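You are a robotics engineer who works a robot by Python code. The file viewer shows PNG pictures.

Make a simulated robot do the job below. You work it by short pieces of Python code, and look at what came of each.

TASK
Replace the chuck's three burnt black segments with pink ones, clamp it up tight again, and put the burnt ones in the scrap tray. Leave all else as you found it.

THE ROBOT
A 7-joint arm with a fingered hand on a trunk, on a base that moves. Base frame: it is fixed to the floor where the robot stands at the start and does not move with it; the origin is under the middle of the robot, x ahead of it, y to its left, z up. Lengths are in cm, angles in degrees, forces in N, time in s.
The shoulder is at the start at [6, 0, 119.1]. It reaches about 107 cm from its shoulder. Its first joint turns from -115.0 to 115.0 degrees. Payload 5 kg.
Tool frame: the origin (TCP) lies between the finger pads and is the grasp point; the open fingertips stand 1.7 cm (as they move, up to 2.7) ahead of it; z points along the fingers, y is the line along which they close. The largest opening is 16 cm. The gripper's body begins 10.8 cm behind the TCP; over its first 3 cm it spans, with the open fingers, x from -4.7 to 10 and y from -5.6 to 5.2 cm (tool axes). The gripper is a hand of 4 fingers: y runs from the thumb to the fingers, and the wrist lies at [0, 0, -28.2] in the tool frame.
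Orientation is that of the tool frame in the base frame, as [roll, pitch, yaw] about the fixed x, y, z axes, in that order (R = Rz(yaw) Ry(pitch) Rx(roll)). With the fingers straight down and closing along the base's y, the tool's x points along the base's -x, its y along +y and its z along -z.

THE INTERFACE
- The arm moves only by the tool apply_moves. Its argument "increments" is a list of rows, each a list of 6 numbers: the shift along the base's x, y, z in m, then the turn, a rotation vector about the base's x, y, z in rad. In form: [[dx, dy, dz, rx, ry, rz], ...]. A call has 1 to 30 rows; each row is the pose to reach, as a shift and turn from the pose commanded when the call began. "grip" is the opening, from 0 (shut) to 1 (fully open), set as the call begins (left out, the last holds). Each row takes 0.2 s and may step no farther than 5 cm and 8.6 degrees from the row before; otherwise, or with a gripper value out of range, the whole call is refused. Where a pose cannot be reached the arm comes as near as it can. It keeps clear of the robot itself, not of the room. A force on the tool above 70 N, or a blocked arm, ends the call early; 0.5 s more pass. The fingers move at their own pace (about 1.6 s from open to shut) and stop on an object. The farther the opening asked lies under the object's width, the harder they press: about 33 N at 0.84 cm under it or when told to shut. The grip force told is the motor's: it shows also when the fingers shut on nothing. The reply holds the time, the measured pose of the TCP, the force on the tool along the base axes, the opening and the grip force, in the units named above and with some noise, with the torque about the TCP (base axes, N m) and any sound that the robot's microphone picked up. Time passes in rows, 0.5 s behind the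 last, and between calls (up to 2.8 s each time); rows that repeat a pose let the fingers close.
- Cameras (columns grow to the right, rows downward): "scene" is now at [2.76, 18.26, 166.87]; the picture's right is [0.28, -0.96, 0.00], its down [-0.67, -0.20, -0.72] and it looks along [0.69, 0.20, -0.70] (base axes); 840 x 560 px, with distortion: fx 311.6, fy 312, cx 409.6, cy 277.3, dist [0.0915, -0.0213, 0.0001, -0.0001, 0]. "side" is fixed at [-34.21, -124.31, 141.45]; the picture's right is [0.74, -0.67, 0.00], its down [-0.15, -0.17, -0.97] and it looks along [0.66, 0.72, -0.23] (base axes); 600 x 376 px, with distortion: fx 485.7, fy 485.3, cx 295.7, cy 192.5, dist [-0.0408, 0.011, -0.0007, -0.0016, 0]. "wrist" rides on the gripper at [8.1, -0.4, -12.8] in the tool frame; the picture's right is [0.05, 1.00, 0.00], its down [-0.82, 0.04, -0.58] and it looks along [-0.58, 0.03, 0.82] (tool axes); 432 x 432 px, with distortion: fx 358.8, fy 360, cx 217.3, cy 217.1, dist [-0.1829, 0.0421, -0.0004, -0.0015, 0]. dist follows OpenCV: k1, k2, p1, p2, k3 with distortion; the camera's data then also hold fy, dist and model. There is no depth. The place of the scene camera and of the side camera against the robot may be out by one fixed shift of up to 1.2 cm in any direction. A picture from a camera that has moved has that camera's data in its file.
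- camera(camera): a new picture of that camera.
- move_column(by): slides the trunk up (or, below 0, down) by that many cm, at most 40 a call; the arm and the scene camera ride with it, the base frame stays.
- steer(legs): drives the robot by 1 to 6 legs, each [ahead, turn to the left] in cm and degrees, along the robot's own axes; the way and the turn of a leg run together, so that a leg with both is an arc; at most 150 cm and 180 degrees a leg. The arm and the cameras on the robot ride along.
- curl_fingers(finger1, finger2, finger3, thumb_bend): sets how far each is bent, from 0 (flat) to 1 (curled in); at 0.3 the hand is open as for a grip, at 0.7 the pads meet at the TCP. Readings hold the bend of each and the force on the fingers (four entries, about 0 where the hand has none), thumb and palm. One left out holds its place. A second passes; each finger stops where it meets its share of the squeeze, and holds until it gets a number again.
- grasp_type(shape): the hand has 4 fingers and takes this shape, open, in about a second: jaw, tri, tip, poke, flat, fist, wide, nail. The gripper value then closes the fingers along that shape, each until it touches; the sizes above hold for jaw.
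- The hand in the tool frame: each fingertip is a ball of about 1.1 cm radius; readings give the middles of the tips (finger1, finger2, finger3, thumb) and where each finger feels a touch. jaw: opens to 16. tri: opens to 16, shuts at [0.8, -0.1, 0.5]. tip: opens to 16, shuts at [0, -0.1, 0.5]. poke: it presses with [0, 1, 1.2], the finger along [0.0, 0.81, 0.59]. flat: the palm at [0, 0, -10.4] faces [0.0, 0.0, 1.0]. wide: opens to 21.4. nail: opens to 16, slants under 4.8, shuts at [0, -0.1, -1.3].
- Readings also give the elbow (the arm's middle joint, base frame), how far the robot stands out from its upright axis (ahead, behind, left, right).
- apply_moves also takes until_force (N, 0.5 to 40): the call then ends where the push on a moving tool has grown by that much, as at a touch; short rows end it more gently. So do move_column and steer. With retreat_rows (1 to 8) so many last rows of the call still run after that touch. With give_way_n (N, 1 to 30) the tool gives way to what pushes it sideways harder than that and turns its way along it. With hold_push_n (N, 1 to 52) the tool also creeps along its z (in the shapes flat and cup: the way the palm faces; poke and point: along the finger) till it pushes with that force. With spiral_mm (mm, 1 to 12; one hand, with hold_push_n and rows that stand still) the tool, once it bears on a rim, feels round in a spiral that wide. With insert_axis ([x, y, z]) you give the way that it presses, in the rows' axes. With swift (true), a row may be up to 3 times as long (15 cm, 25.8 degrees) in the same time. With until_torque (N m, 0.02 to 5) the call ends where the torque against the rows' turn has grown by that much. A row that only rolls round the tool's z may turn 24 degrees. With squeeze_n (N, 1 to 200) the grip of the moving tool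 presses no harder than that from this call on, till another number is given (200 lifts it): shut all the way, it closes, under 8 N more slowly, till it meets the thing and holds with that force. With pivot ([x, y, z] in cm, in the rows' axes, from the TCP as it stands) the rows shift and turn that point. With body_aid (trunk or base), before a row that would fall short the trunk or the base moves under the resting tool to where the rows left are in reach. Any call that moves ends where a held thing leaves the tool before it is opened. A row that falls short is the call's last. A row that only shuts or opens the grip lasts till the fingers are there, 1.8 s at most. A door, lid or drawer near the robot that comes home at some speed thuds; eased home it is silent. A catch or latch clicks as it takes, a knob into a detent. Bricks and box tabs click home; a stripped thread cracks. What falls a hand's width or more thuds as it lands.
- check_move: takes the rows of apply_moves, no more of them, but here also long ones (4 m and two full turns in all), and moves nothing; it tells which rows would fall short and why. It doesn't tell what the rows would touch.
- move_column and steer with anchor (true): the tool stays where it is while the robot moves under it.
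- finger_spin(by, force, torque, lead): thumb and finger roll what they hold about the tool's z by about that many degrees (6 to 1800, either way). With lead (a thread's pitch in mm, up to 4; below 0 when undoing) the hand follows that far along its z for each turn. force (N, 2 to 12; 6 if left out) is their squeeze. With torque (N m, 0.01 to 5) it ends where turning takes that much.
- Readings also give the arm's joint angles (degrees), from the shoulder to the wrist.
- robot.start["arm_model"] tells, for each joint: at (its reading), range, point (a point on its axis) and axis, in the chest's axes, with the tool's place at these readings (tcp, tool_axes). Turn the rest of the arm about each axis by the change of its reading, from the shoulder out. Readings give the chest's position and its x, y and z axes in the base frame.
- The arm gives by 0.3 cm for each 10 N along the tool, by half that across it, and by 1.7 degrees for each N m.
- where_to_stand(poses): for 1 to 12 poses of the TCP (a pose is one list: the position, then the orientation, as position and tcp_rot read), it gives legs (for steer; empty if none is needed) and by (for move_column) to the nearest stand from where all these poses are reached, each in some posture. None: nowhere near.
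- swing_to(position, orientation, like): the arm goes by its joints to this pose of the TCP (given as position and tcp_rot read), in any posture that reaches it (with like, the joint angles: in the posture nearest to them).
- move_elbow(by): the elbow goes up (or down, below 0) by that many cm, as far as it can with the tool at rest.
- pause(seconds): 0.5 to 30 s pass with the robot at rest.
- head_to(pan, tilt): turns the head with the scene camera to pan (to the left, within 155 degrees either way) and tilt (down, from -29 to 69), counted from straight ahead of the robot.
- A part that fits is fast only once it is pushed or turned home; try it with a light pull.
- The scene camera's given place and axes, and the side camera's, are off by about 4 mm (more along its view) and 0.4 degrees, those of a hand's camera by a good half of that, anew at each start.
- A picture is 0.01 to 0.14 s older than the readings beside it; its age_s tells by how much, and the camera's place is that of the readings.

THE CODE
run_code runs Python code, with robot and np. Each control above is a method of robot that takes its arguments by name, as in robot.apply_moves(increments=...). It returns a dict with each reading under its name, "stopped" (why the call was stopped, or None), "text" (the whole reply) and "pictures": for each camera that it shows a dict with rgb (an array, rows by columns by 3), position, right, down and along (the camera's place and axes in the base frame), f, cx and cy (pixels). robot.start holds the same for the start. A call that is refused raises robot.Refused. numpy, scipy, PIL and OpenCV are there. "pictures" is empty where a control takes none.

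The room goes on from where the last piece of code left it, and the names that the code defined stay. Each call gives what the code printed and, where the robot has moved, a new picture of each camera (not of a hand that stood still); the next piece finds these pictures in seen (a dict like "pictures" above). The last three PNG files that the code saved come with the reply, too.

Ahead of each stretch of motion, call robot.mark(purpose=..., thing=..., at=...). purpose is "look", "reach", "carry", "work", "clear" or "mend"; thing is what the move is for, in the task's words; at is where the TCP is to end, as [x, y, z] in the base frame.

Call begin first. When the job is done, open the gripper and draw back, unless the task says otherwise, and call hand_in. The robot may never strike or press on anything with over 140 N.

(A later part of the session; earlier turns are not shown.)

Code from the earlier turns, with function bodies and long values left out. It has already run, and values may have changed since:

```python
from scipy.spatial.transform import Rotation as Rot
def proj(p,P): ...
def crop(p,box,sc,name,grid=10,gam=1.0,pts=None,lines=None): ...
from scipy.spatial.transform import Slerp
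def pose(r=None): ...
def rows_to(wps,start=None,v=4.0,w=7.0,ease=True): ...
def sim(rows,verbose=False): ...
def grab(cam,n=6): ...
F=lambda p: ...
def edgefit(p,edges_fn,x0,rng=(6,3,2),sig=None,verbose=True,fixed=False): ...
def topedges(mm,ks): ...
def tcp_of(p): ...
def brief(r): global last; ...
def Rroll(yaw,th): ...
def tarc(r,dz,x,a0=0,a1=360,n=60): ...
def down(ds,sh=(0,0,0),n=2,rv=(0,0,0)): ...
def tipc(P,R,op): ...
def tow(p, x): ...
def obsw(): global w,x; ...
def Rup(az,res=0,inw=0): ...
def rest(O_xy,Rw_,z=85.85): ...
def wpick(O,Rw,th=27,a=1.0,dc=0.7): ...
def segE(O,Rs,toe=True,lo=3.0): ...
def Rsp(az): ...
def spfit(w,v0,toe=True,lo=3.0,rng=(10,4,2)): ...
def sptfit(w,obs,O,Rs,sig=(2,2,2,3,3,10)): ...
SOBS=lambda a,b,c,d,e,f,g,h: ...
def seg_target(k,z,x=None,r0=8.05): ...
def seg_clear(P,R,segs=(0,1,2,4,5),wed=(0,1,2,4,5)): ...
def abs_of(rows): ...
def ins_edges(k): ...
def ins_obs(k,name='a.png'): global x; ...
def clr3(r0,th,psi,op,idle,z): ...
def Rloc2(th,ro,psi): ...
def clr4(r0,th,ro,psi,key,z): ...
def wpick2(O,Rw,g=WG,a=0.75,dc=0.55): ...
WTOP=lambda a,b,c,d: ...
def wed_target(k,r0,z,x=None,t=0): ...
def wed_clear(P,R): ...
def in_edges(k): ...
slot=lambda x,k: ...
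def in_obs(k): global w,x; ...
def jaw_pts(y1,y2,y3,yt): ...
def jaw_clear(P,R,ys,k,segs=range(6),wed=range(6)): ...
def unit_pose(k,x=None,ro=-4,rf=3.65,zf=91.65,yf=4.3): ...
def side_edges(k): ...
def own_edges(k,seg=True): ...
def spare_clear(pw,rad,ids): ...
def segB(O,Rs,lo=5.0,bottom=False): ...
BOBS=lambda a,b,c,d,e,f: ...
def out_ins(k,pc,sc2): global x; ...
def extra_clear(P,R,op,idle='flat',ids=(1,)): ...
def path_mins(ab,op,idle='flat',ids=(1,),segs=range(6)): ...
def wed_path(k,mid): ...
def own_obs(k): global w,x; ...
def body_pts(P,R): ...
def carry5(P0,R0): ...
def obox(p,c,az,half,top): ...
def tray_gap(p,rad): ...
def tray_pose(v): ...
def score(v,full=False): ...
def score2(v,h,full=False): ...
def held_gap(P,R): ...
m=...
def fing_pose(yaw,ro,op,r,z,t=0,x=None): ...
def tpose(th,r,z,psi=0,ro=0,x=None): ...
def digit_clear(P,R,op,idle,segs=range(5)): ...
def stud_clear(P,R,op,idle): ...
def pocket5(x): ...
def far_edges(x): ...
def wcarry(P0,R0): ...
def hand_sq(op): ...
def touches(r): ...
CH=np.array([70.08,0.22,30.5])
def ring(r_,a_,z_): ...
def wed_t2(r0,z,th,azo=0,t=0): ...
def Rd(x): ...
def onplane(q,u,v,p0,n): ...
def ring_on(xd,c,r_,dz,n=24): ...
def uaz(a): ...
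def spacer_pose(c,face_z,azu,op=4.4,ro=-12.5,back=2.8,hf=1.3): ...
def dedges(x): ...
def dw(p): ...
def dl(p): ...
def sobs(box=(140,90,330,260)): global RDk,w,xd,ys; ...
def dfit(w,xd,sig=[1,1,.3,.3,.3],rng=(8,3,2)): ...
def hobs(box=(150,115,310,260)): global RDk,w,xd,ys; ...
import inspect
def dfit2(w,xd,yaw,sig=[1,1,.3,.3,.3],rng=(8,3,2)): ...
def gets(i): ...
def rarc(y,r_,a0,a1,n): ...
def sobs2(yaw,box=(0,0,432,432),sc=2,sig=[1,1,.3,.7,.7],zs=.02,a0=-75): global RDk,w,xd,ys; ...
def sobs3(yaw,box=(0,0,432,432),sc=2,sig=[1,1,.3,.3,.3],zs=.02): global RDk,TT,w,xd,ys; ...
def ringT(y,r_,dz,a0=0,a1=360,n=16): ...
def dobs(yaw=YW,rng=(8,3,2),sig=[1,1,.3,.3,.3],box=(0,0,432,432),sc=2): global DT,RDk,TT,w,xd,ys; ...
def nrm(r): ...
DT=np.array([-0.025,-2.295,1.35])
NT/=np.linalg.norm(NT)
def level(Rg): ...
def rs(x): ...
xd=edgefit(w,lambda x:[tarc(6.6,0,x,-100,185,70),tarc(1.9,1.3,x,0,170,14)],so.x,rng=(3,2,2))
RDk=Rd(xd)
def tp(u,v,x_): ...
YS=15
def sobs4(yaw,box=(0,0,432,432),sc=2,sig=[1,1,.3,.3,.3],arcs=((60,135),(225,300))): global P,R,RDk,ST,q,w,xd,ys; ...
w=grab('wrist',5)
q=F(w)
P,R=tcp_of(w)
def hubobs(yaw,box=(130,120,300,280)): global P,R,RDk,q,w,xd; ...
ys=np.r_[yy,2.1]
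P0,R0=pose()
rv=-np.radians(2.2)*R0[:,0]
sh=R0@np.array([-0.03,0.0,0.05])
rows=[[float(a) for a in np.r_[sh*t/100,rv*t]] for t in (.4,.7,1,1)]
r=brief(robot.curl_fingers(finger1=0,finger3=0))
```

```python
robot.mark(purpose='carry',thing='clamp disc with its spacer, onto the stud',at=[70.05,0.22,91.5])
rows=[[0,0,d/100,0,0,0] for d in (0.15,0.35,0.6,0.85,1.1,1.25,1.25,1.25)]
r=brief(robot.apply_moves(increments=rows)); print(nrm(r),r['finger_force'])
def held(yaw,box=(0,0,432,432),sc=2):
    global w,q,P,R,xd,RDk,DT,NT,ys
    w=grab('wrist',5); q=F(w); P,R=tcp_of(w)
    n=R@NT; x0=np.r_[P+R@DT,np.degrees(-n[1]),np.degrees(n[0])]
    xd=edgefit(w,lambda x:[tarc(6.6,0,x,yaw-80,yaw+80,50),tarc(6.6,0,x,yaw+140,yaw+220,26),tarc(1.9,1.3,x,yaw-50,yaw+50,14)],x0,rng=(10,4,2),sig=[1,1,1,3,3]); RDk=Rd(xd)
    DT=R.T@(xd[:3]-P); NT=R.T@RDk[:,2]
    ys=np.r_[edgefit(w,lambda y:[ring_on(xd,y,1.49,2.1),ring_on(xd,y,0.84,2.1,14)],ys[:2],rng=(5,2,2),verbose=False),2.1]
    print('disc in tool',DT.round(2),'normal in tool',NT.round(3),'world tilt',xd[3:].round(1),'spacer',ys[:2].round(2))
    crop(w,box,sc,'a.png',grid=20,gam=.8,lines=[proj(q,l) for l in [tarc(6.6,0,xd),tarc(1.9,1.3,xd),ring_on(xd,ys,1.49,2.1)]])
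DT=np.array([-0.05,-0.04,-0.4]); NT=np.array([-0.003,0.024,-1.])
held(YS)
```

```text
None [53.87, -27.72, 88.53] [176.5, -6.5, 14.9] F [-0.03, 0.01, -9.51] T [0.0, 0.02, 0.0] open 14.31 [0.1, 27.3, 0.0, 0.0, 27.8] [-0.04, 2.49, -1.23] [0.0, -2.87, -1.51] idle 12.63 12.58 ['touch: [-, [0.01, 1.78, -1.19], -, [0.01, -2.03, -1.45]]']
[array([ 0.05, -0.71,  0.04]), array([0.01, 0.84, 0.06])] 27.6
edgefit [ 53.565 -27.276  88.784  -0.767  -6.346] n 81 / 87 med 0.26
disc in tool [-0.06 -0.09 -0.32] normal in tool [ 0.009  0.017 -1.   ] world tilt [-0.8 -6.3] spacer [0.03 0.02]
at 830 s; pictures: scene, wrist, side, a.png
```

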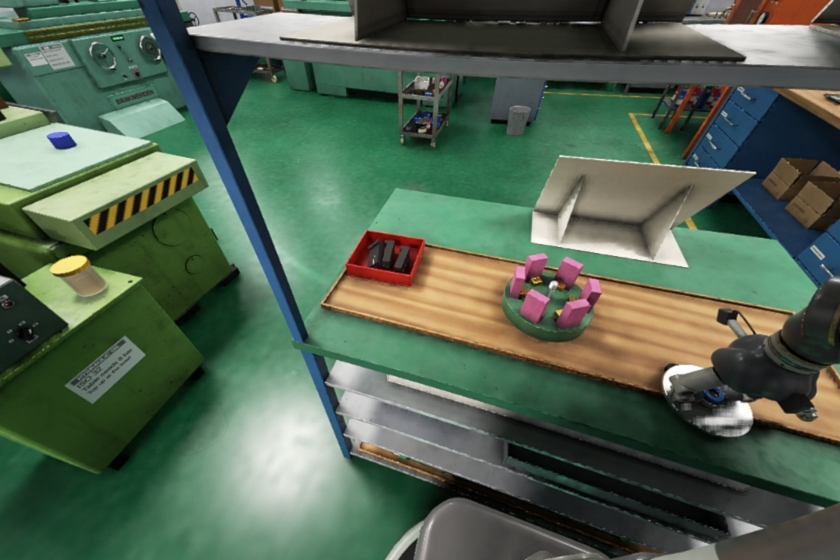

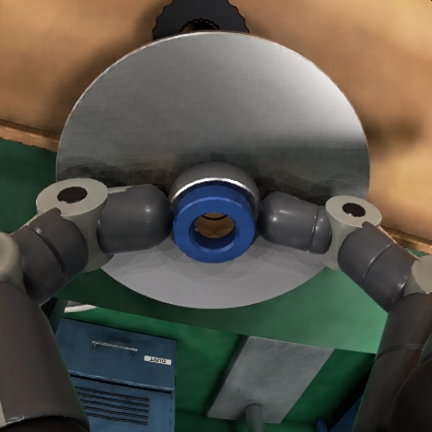

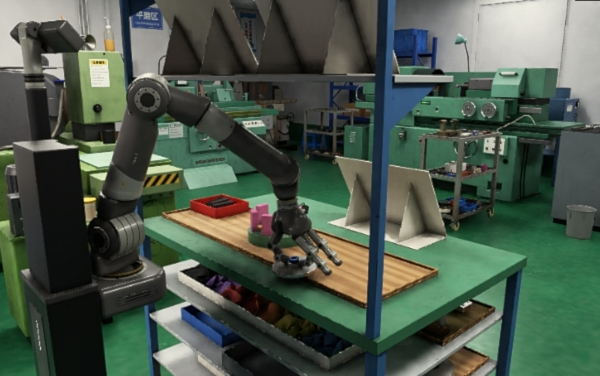

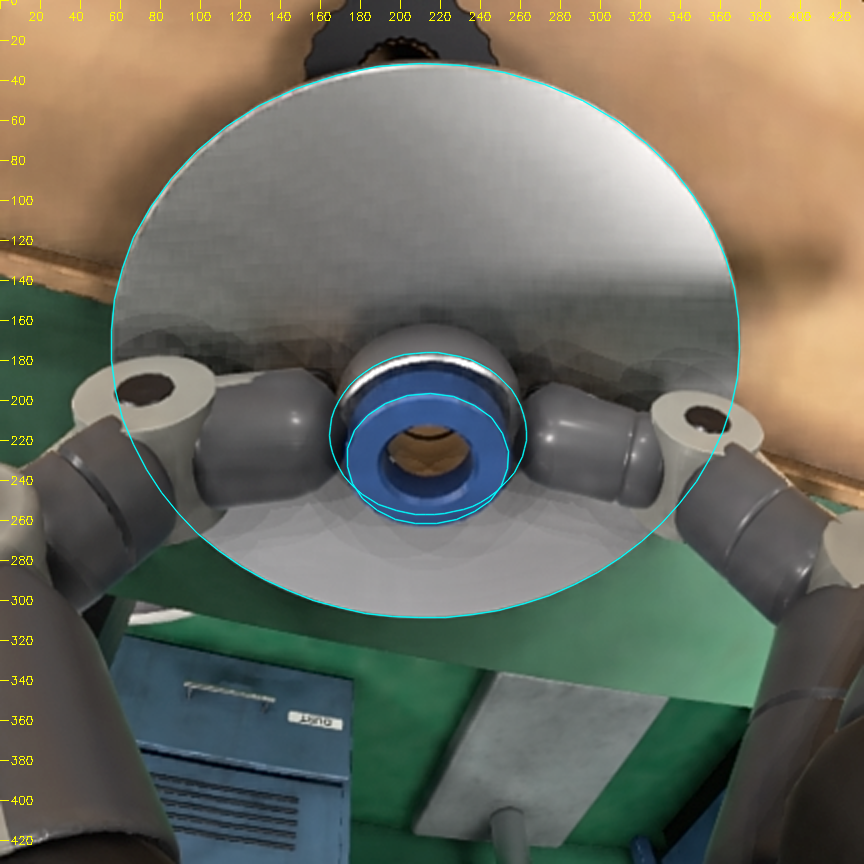

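```python
P0,R0=pose(); RL=level(Rroll(30.55,-1.0)); print(Rot.from_matrix(RL).as_euler('xyz',degrees=True))
rows=rows_to([(P0+[0.6,0.6,1.2],Slerp([0,1],Rot.from_matrix([R0,RL]))(.3).as_matrix()),(np.array([59.0,-21.5,91.0]),RL)],v=1.0,w=2.5); sim(rows)
r=brief(robot.apply_moves(increments=rows)); print(nrm(r),r['finger_force'])
held(30.55)
```

```text
[179.024  -0.533  30.55 ]
n 12 end q [ 57.  19.  38. 106. -33.  69.  27.] max err 0.0 min shelf gap 8.4
None [58.96, -21.31, 90.95] [179.2, -0.7, 30.7] F [0.0, -0.6, -9.4] T [0.01, -0.04, -0.01] open 14.31 [0.0, 27.3, 0.0, 0.1, 27.4] [-0.04, 2.49, -1.23] [0.0, -2.87, -1.51] idle 12.63 12.58 ['touch: [-, [-0.02, 1.81, -1.17], -, [0.01, -2.03, -1.41]]']
[array([ 0.02, -0.68,  0.06]), array([0.01, 0.84, 0.1 ])] 27.6
edgefit [ 58.709 -21.211  91.194   0.794  -0.883] n 85 / 87 med 0.26
disc in tool [-0.06 -0.09 -0.32] normal in tool [-0.009  0.016 -1.   ] world tilt [ 0.8 -0.9] spacer [0.05 0.06]
at 834 s; pictures: scene, wrist, side, a.png
```

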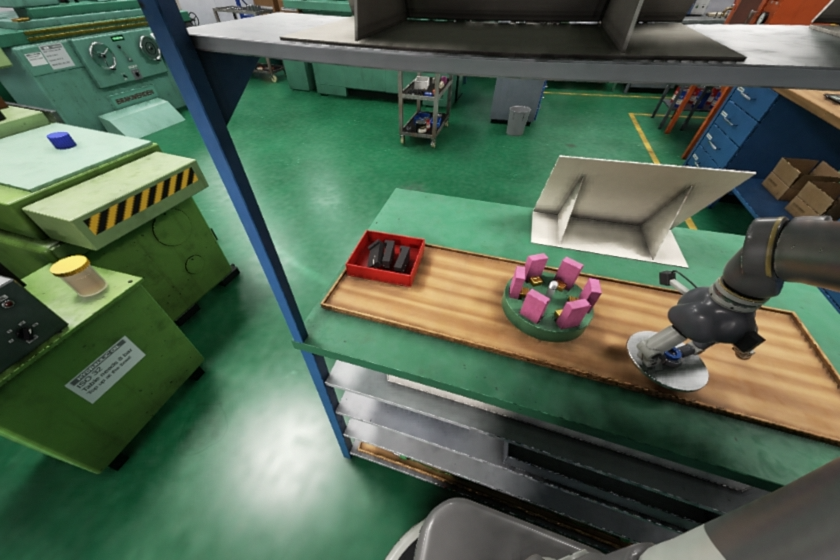

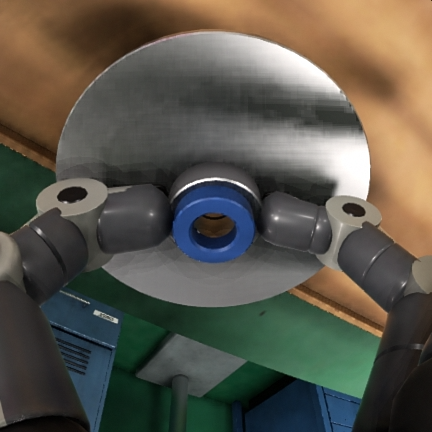

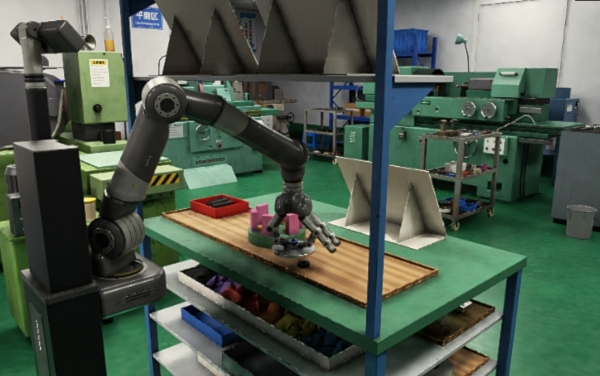

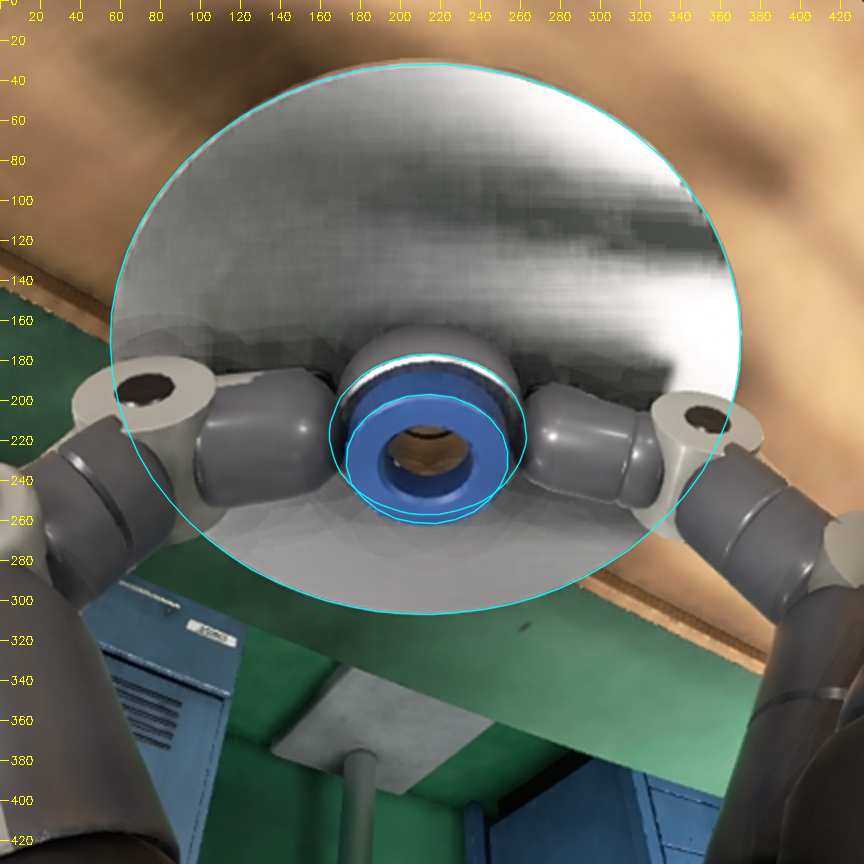

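```python
P0,R0=pose(); NT=np.array([0.0,0.016,-1]); RL=level(Rroll(30.55,-1.0))
PC=np.array([CH[0],CH[1],91.87])-RL@DT; print(PC)
Ptop=PC+[0,0,7.35]
wps=[(np.array([60.3,-19.0,96.5]),RL),(np.array([61.6,-16.3,Ptop[2]]),RL),(Ptop+[-2.5,-5,0.2],RL),(Ptop,RL)]
rows=rows_to(wps,v=1.5,w=2.0); sim(rows)
for a in abs_of(rows)[:12]:
    c=a[0]+a[1]@DT; print((round(np.hypot(c[0]-CH[0],c[1]-CH[1])-6.6-9.2,1),round(c[2]-.8-96.95,1)),end=' ')
r=brief(robot.apply_moves(increments=rows+[rows[-1]])); print(nrm(r),r['finger_force'],r['joint angles'])
held(30.55)
crop(grab('side',8),(235,160,330,250),10,'b.png')
```

```text
[70.18   0.171 91.549]
n 22 end q [ 30.  26.  42.  86. -45.  89.  47.] max err 0.0 min shelf gap 3.9
(np.float64(8.2), np.float64(-6.0)) (np.float64(7.8), np.float64(-5.1)) (np.float64(7.2), np.float64(-3.8)) (np.float64(6.5), np.float64(-2.5)) (np.float64(5.9), np.float64(-1.3)) (np.float64(4.9), np.float64(-0.3)) (np.float64(3.8), np.float64(0.6)) (np.float64(2.7), np.float64(1.5)) (np.float64(1.3), np.float64(1.5)) (np.float64(-0.1), np.float64(1.5)) (np.float64(-1.5), np.float64(1.5)) (np.float64(-2.9), np.float64(1.6)) None [70.11, 0.07, 98.9] [178.8, 0.0, 30.5] F [-0.6, 0.1, -10.4] T [0.0, -0.03, 0.03] open 14.31 [0.1, 27.4, 0.1, 0.1, 27.3] [-0.04, 2.49, -1.23] [0.0, -2.87, -1.51] idle 12.63 12.58 ['touch: [-, [0.03, 1.84, -1.21], -, [0.02, -1.95, -1.42]]']
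[array([ 0.07, -0.65,  0.02]), array([0.02, 0.92, 0.09])] 27.7 [30.2, 26.2, 42.4, 85.9, -45.2, 88.9, 47.6]
edgefit [69.927  0.397 99.278  0.546 -0.735] n 84 / 87 med 0.29
disc in tool [-0.02 -0.05 -0.34] normal in tool [-0.017  0.021 -1.   ] world tilt [ 0.5 -0.7] spacer [0.03 0.09]
at 838 s; pictures: scene, wrist, side, a.png, b.png
```

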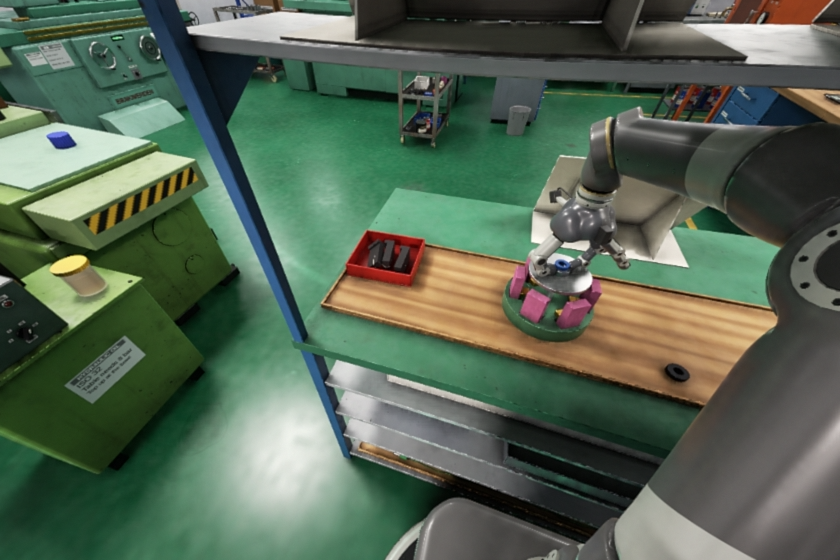

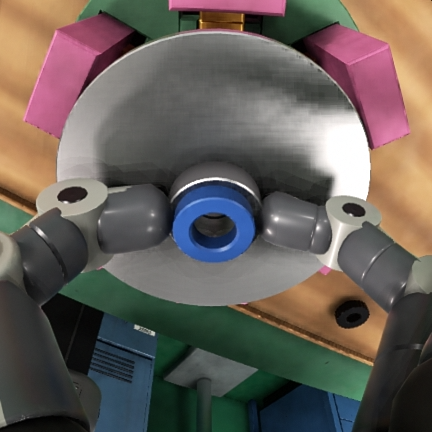

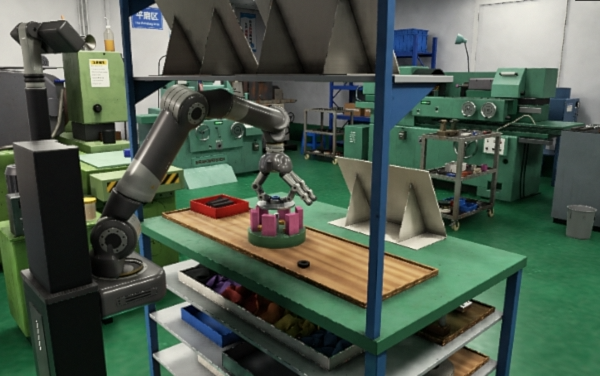

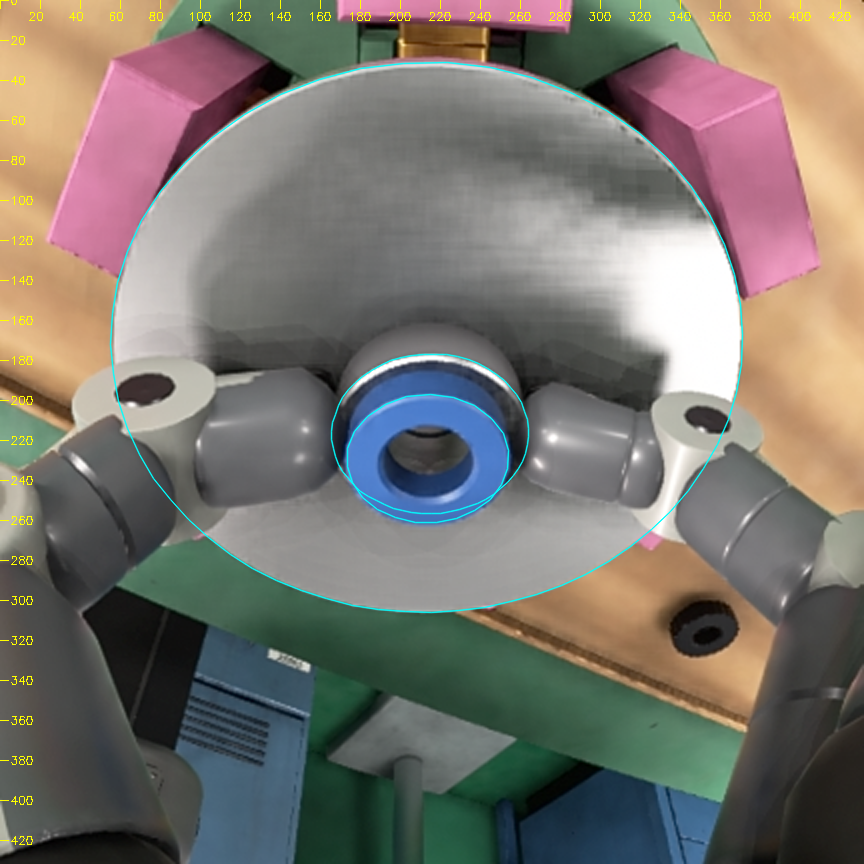

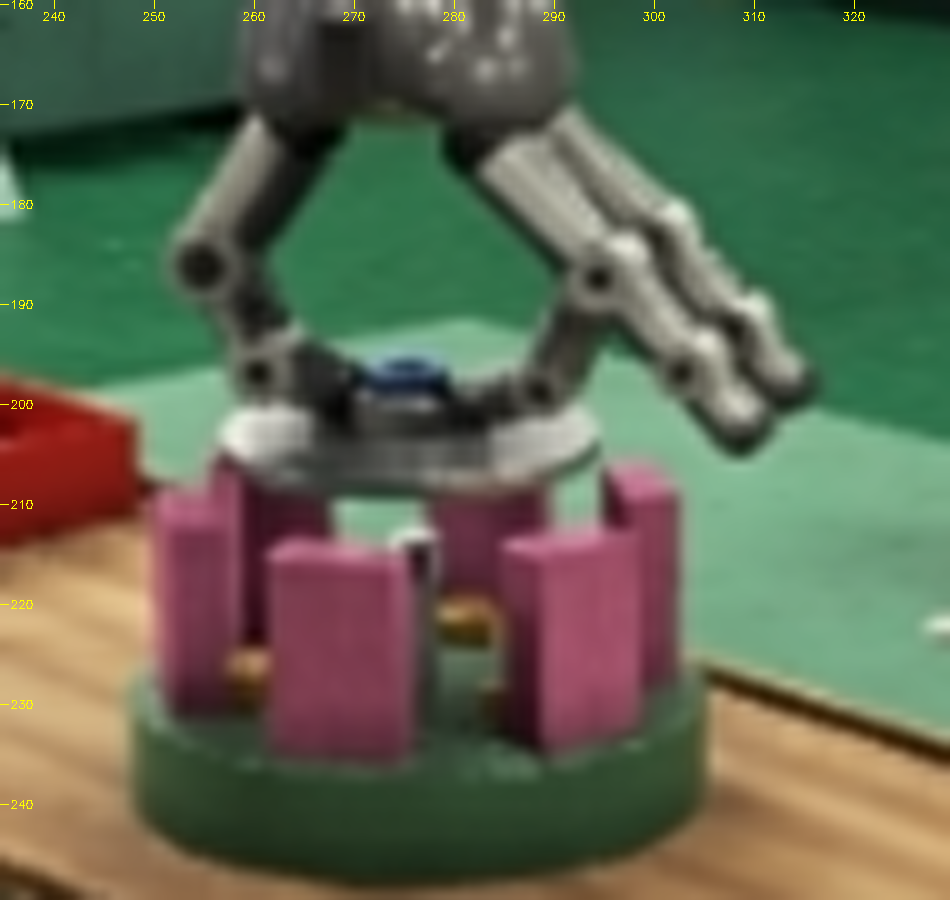

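```python
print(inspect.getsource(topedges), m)
def vis(E):
    out=[]
    for e in E:
        e=np.array(e); pts=e[0]+(e[1]-e[0])*np.linspace(.08,.92,12)[:,None] if len(e)==2 else e
        # drop points hidden by the disc
        o=q['position']; t=(xd[2]-o[2])/(pts[:,2]-o[2]); h=o+(pts-o)*t[:,None]
        t2=(xd[2]-.8-o[2])/(pts[:,2]-o[2]); h2=o+(pts-o)*t2[:,None]
        uv=proj(q,pts)
        out.append((np.hypot(*(h-xd[:3])[:,:2].T)>6.85)&(np.hypot(*(h2-xd[:3])[:,:2].T)>6.85)&(uv[:,1]>4)&(uv[:,1]<165))
    return out
def chfit(x0,ks=(0,1,5)):
    E0=topedges(np.r_[x0[:3],m[3:]],ks); V=vis(E0)
    def fn(x):
        E=topedges(np.r_[x[:3],m[3:]],ks); o=[]
        for e,v in zip(E,V):
            e=np.array(e); pts=e[0]+(e[1]-e[0])*np.linspace(.08,.92,12)[:,None] if len(e)==2 else e
            if v.sum()>2: o.append(pts[v]+[0,0,x[3]])
        return o
    x=edgefit(w,fn,np.r_[x0[:3],0],rng=(8,3,2),sig=[1,1,2,.2]); return x,fn(x)
xc,Ls=chfit(np.array(CH,float))
print('disc - chuck',(xd[:2]-xc[:2]).round(2),'tool yaw',Rot.from_matrix(R).as_euler('xyz',degrees=True).round(2),'height over tops',(xd[2]-96.95-xc[3]).round(2))
crop(w,(0,0,432,200),3,'a.png',grid=20,gam=.8,lines=[proj(q,l) for l in Ls])
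```

```text
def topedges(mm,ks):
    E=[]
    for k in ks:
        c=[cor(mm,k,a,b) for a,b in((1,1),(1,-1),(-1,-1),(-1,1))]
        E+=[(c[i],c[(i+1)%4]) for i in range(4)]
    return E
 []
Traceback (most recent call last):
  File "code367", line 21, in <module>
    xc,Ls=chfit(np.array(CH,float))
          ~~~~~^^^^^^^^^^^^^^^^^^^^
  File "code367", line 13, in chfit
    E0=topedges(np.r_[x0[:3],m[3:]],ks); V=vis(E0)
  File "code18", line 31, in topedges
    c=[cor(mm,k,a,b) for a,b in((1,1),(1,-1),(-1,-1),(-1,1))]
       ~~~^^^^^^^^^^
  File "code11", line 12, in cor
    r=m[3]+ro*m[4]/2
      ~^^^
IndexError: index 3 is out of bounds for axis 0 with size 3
at 838 s; pictures: none, as the robot has not moved
```

```python
def stop_edges(x,ks,r0=6.92,r1=8.92,hw=2.2):
    E=[]
    for k in ks:
        a=x[2]+60*k; u=uaz(a); t=uaz(a+90); c0=np.array([x[0],x[1],96.95+x[3]])
        c=[c0+r_*u+s_*hw*t for r_,s_ in((r1,1),(r1,-1),(r0,-1),(r0,1))]
        E+=[c[i]+(c[(i+1)%4]-c[i])*np.linspace(.08,.92,12)[:,None] for i in range(4)]
    return E
def chfit(x0,ks=(0,1,5),rng=(8,3,2)):
    V=vis(stop_edges(x0,ks))
    fn=lambda x:[e[v] for e,v in zip(stop_edges(x,ks),V) if v.sum()>2]
    x=edgefit(w,fn,x0,rng=rng,sig=[1,1,2,.2]); return x,fn(x)
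xc,Ls=chfit(np.r_[CH,0.])
print('disc - chuck',(xd[:2]-xc[:2]).round(2),'tool yaw',Rot.from_matrix(R).as_euler('xyz',degrees=True).round(2),'height over tops',(xd[2]-96.95-xc[3]).round(2))
crop(w,(0,0,432,200),3,'a.png',grid=20,gam=.8,lines=[proj(q,l) for l in Ls])
```

```text
edgefit [70.142  0.24  31.177  0.099] n 60 / 77 med 0.37
disc - chuck [-0.22  0.16] tool yaw [178.89   0.07  30.49] height over tops 2.23
at 838 s; pictures: a.png
```

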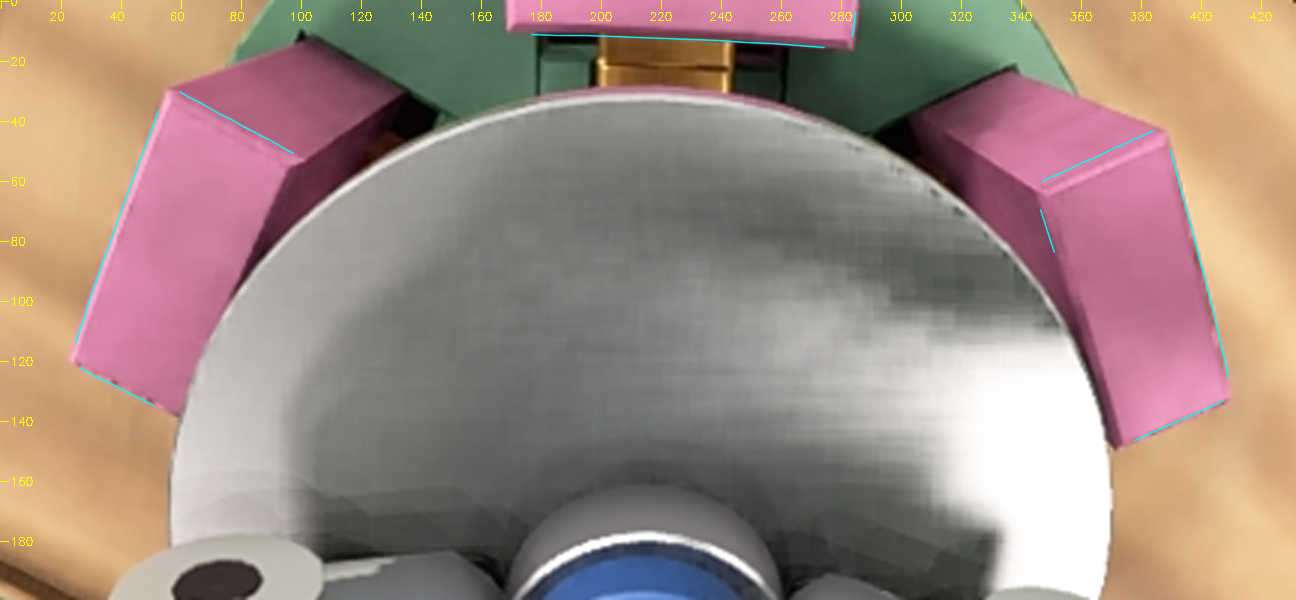

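```python
rv=np.radians([-0.4,0.55,0.5])
r=brief(robot.apply_moves(increments=down([0.2,0.55,1.0,1.45,1.85,2.2,2.45,2.45],(0.2,-0.15,0),3,rv),until_force=3.0)); print(nrm(r))
held(31)
def vis(E):
    out=[]
    for pts in E:
        uv=proj(q,pts); out.append((uv[:,1]>4)&((uv[:,1]<172)|((uv[:,1]>275)&(uv[:,0]>110)&(uv[:,0]<355)))&(uv[:,0]>4)&(uv[:,0]<428))
    return out
xc,Ls=chfit(np.r_[xc[:3],0.1],ks=range(6))
print('disc - chuck',(xd[:2]-xc[:2]).round(2),'tool yaw',Rot.from_matrix(R).as_euler('xyz',degrees=True).round(2),'height over tops',(xd[2]-96.95-xc[3]).round(2))
crop(w,(0,0,432,380),2.5,'a.png',grid=20,gam=.8,lines=[proj(q,l) for l in Ls])
```

```text
None [70.38, -0.03, 96.41] [179.0, 0.6, 31.0] F [0.7, 0.2, -10.2] T [0.02, -0.02, 0.0] open 14.31 [0.0, 27.4, 0.0, 0.0, 27.2] [-0.04, 2.49, -1.23] [0.0, -2.87, -1.51] idle 12.63 12.58 ['touch: [-, [-0.02, 1.84, -1.2], -, [-0.02, -1.98, -1.38]]']
[array([ 0.02, -0.65,  0.03]), array([-0.02,  0.89,  0.13])]
edgefit [70.153  0.151 96.64   0.299 -0.077] n 77 / 87 med 0.33
disc in tool [-0.03 -0.05 -0.33] normal in tool [-0.015  0.02  -1.   ] world tilt [ 0.3 -0.1] spacer [0.02 0.09]
edgefit [70.195  0.191 30.713  0.   ] n 140 / 144 med 0.37
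disc - chuck [-0.04 -0.04] tool yaw [179.05   0.65  31.06] height over tops -0.31
at 840 s; pictures: scene, wrist, side, a.png
```

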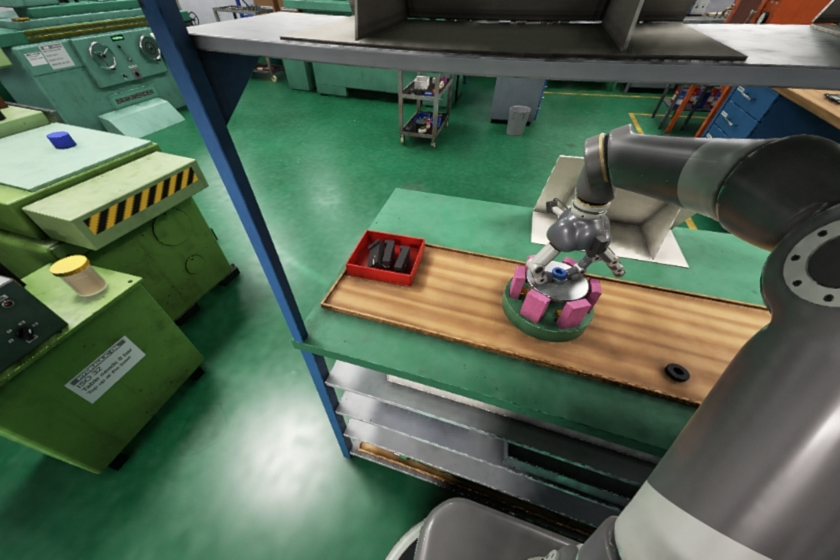

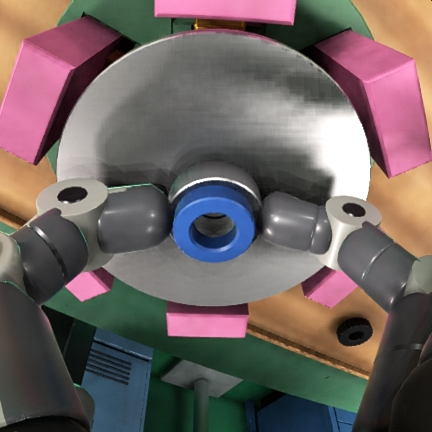

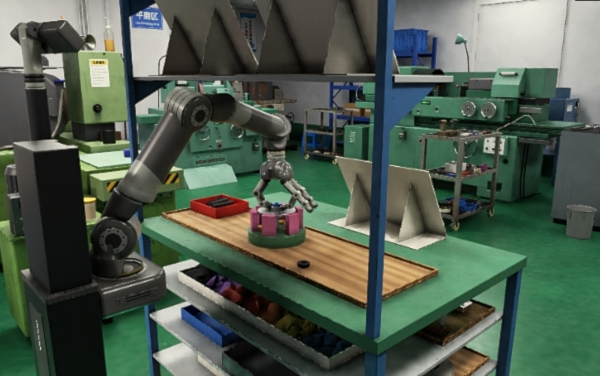

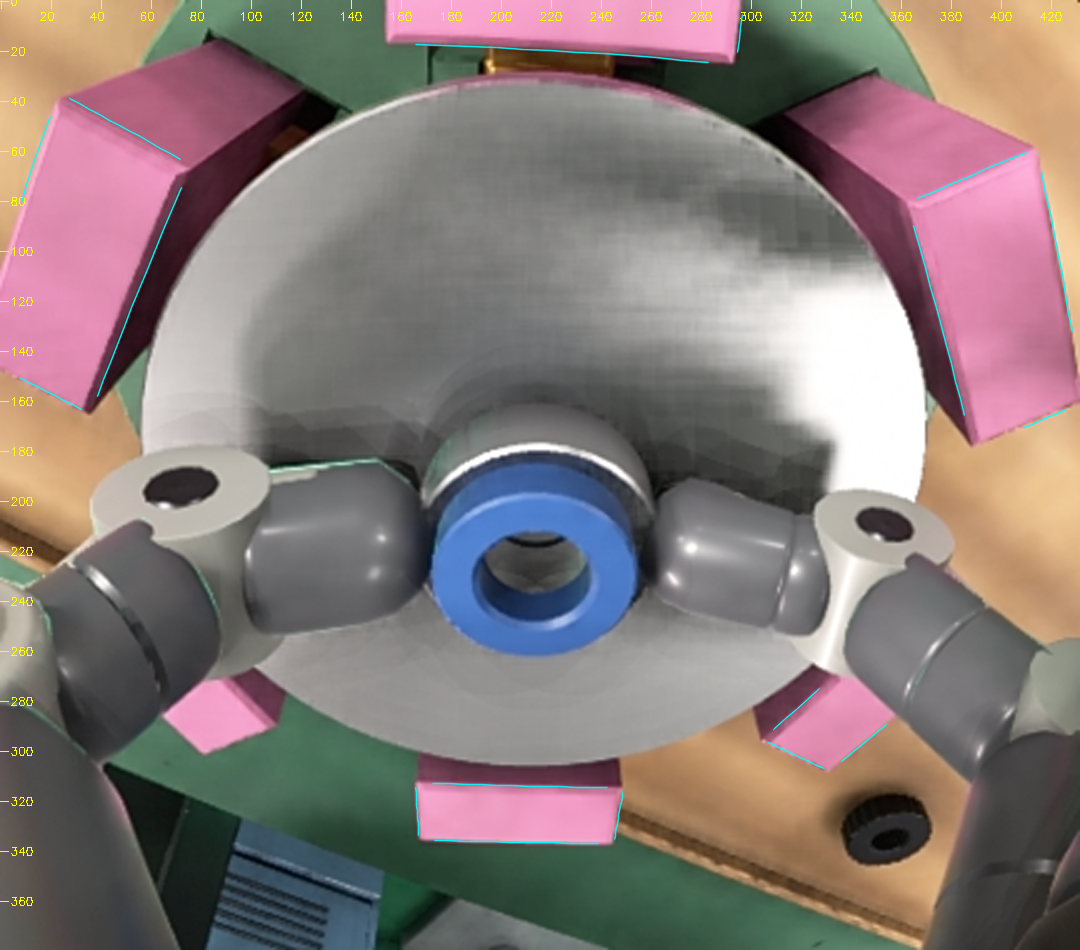

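```python
r=brief(robot.apply_moves(increments=down([0.15,0.3,0.45,0.6,0.8,1.05,1.35,1.65,1.95,2.2],(0.04,0.04,0),2,np.radians([-0.1,0.05,-0.25])),until_force=4.0)); print(nrm(r))
held(30.8,(150,150,280,280),7)
```

```text
None [70.41, 0.05, 94.2] [178.9, 0.9, 30.4] F [-1.9, -1.5, -9.8] T [0.03, -0.01, 0.04] open 14.31 [0.0, 27.6, 0.0, 0.0, 27.4] [-0.04, 2.49, -1.23] [0.04, -2.9, -1.41] idle 12.63 12.58 ['touch: [-, [0.02, 1.79, -1.24], -, [-0.06, -2.01, -1.39]]']
[array([ 0.06, -0.7 , -0.01]), array([-0.1 ,  0.89,  0.02])]
edgefit [70.208  0.205 94.632  0.075  0.064] n 73 / 87 med 0.47
disc in tool [-0.05 -0.07 -0.48] normal in tool [-0.019  0.02  -1.   ] world tilt [0.1 0.1] spacer [0.18 0.17]
at 843 s; pictures: scene, wrist, side, a.png
```

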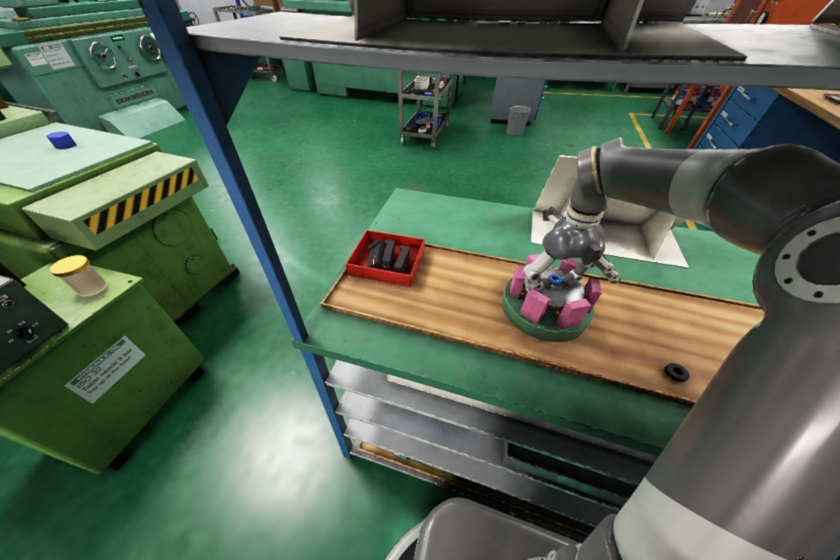

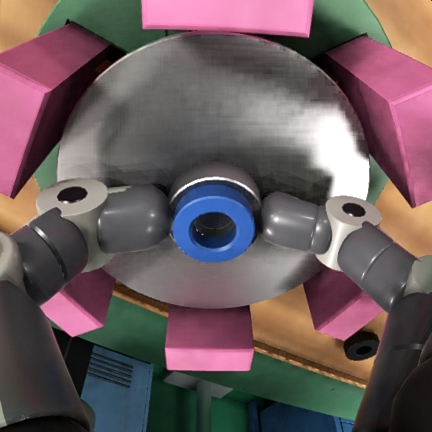

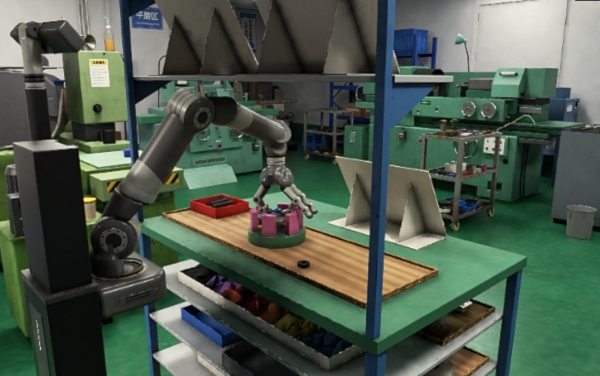

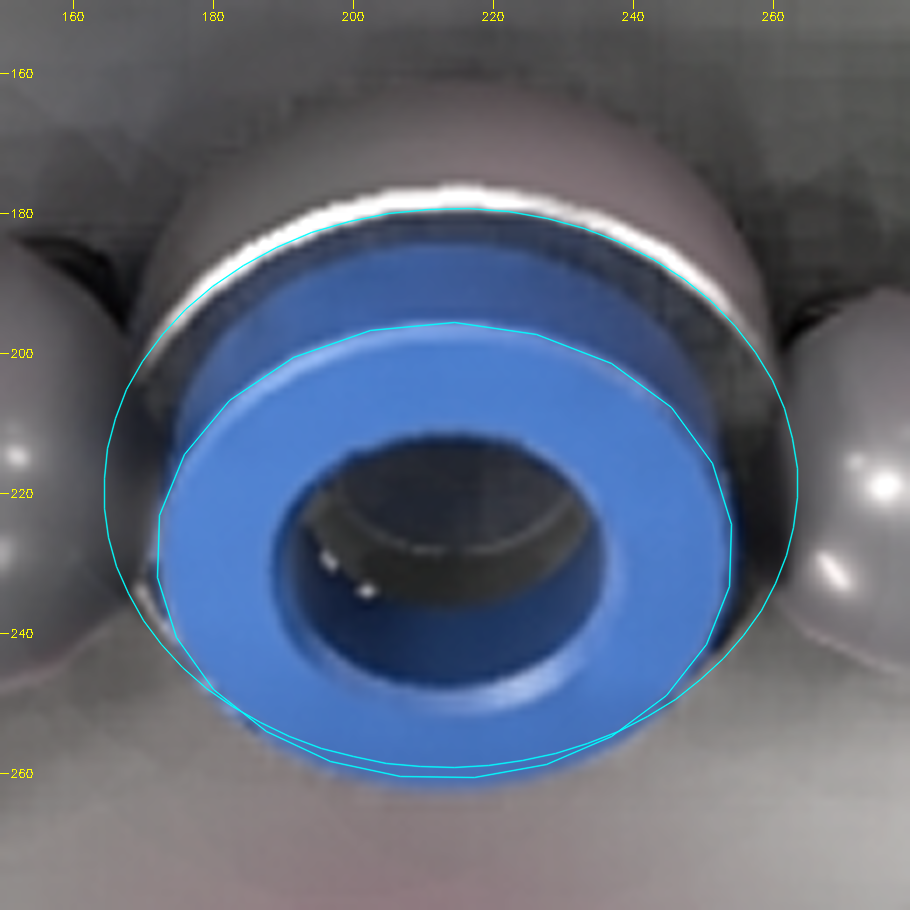

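```python
r=brief(robot.apply_moves(increments=down([0.1,0.22,0.35,0.5,0.65,0.85,1.05,1.3],(-0.06,-0.08,0),2),until_force=5.0)); print(nrm(r))
w=grab('wrist',5); q=F(w); P,R=tcp_of(w)
crop(w,(150,150,280,280),7,'a.png',grid=20,gam=.8)
crop(grab('side',8),(235,170,330,250),10,'b.png')
crop(grab('scene',5),(495,235,635,345),7,'c.png')
```

```text
None [70.44, -0.12, 92.9] [178.9, 0.9, 30.4] F [0.1, 0.0, -9.0] T [0.0, 0.01, 0.02] open 14.32 [0.0, 27.5, 0.1, 0.0, 27.6] [-0.04, 2.49, -1.23] [0.04, -2.9, -1.41] idle 12.63 12.58 ['touch: [-, [-0.06, 1.87, -1.18], -, [0.0, -2.06, -1.3]]']
[array([-0.02, -0.62,  0.05]), array([-0.04,  0.84,  0.11])]
at 845 s; pictures: scene, wrist, side, a.png, b.png, c.png
```

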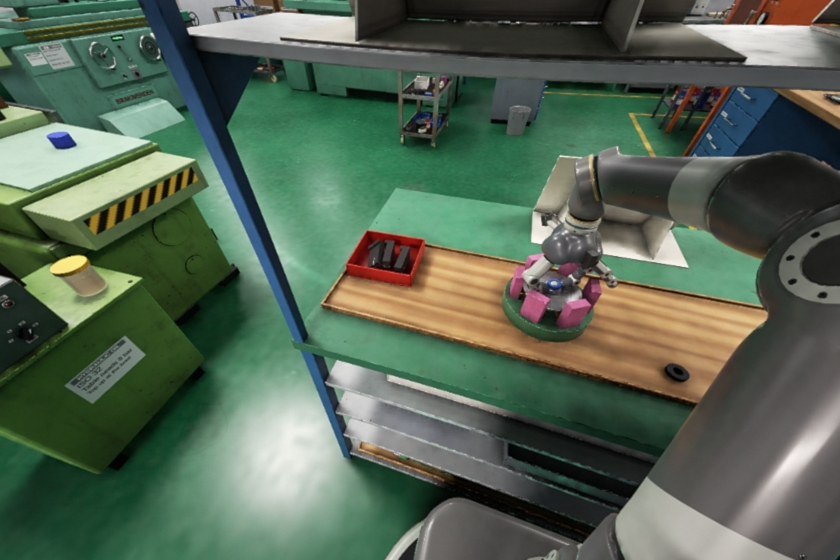

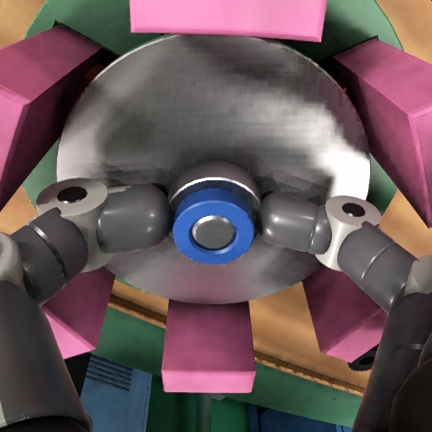

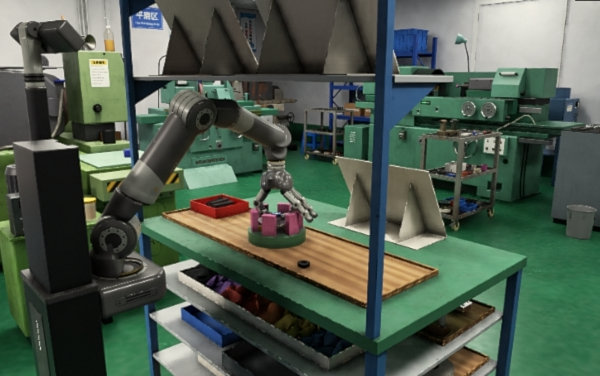

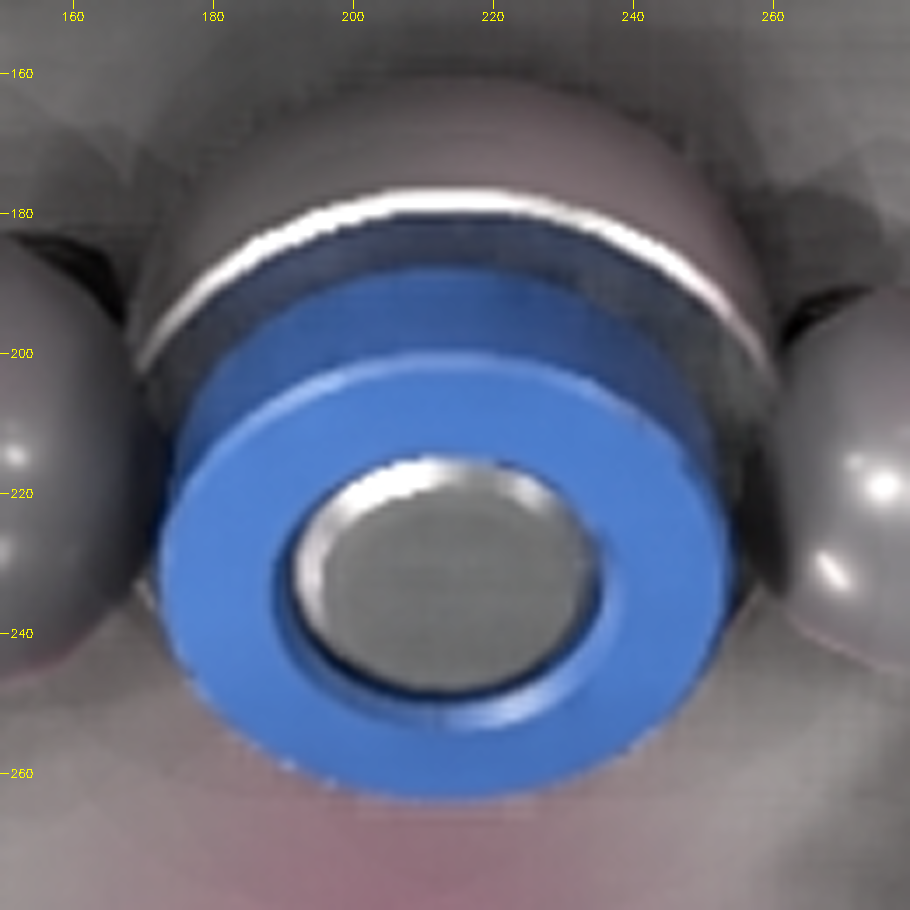

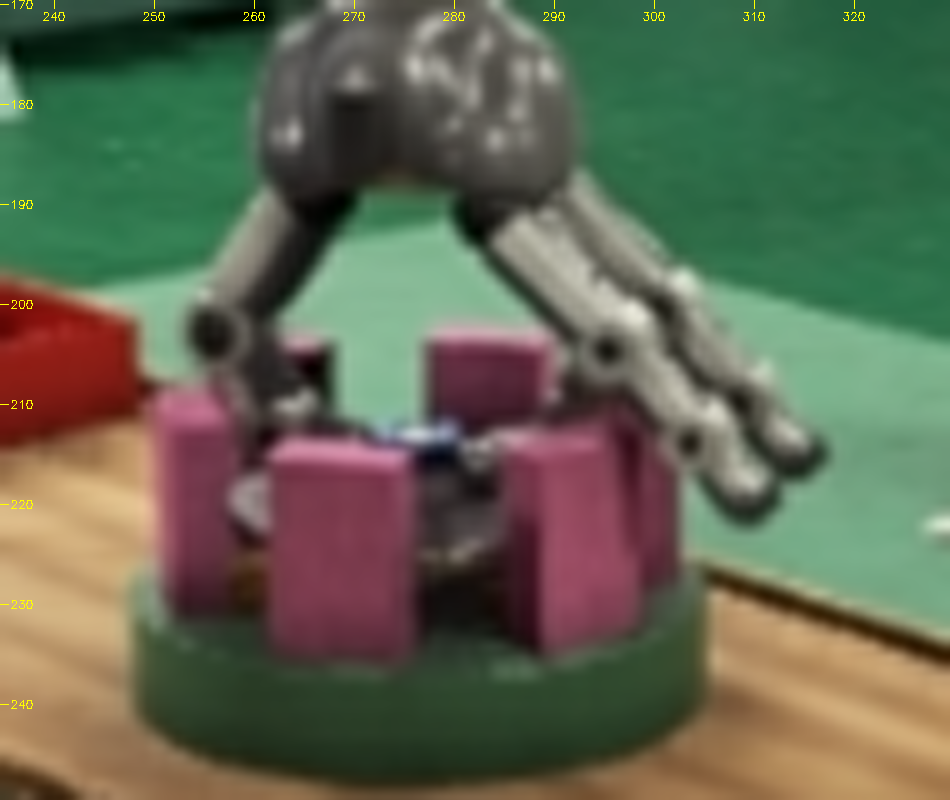

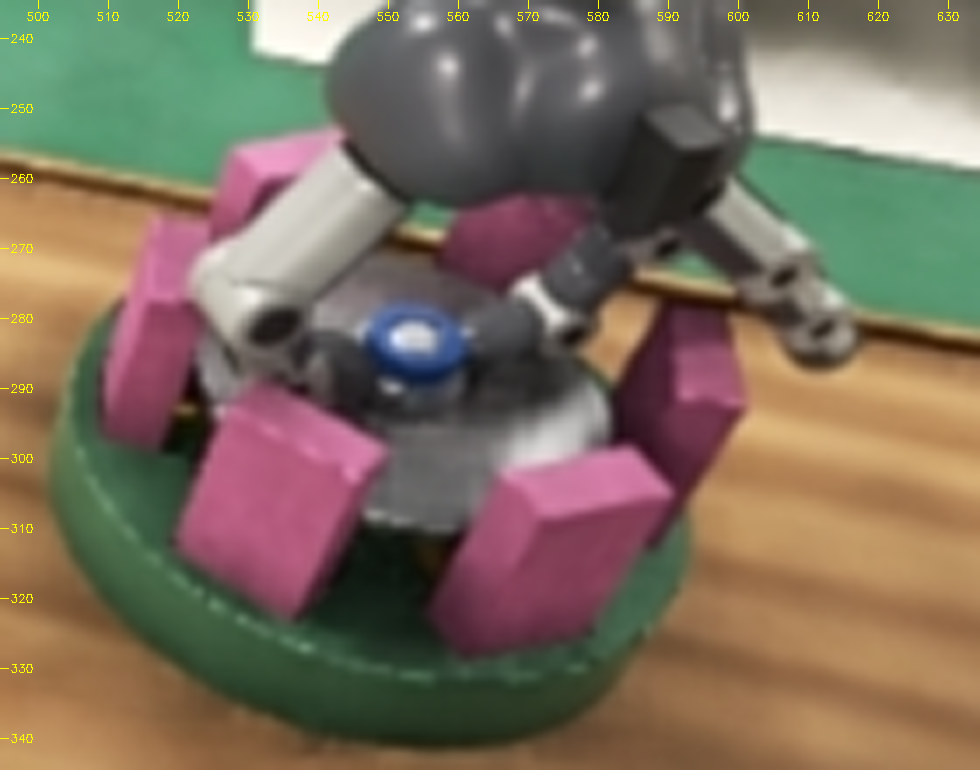

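```python
r=brief(robot.apply_moves(increments=down([0.15,0.35,0.55,0.72,0.88,1.02,1.16,1.3,1.42,1.54]),until_force=4.5)); print(nrm(r))
w=grab('wrist',5); q=F(w); P,R=tcp_of(w); print(P)
crop(grab('side',8),(235,170,330,250),10,'b.png')
```

```text
stopped in row 10: the force on the tool changed by as much as was asked; the commanded pose now lies on the row's line, as far along as the tool got [70.48, -0.17, 91.95] [178.5, 1.2, 30.5] F [0.2, 0.3, -4.8] T [-0.31, -0.05, 0.05] open 14.36 [0.4, 26.7, 5.5, 0.0, 29.2] [0.02, 2.38, -1.25] [0.01, -3.03, -1.35] idle 12.63 12.48 ['touch: [[2.52, 8.56, -4.57], [0.01, 1.74, -1.23], [-2.7, 8.41, -4.45], [0.0, -1.95, -1.29]]']
[array([-0.01, -0.64,  0.02]), array([-0.01,  1.08,  0.06])]
[70.263  0.04  91.873]
at 847 s; pictures: scene, wrist, side, b.png
```

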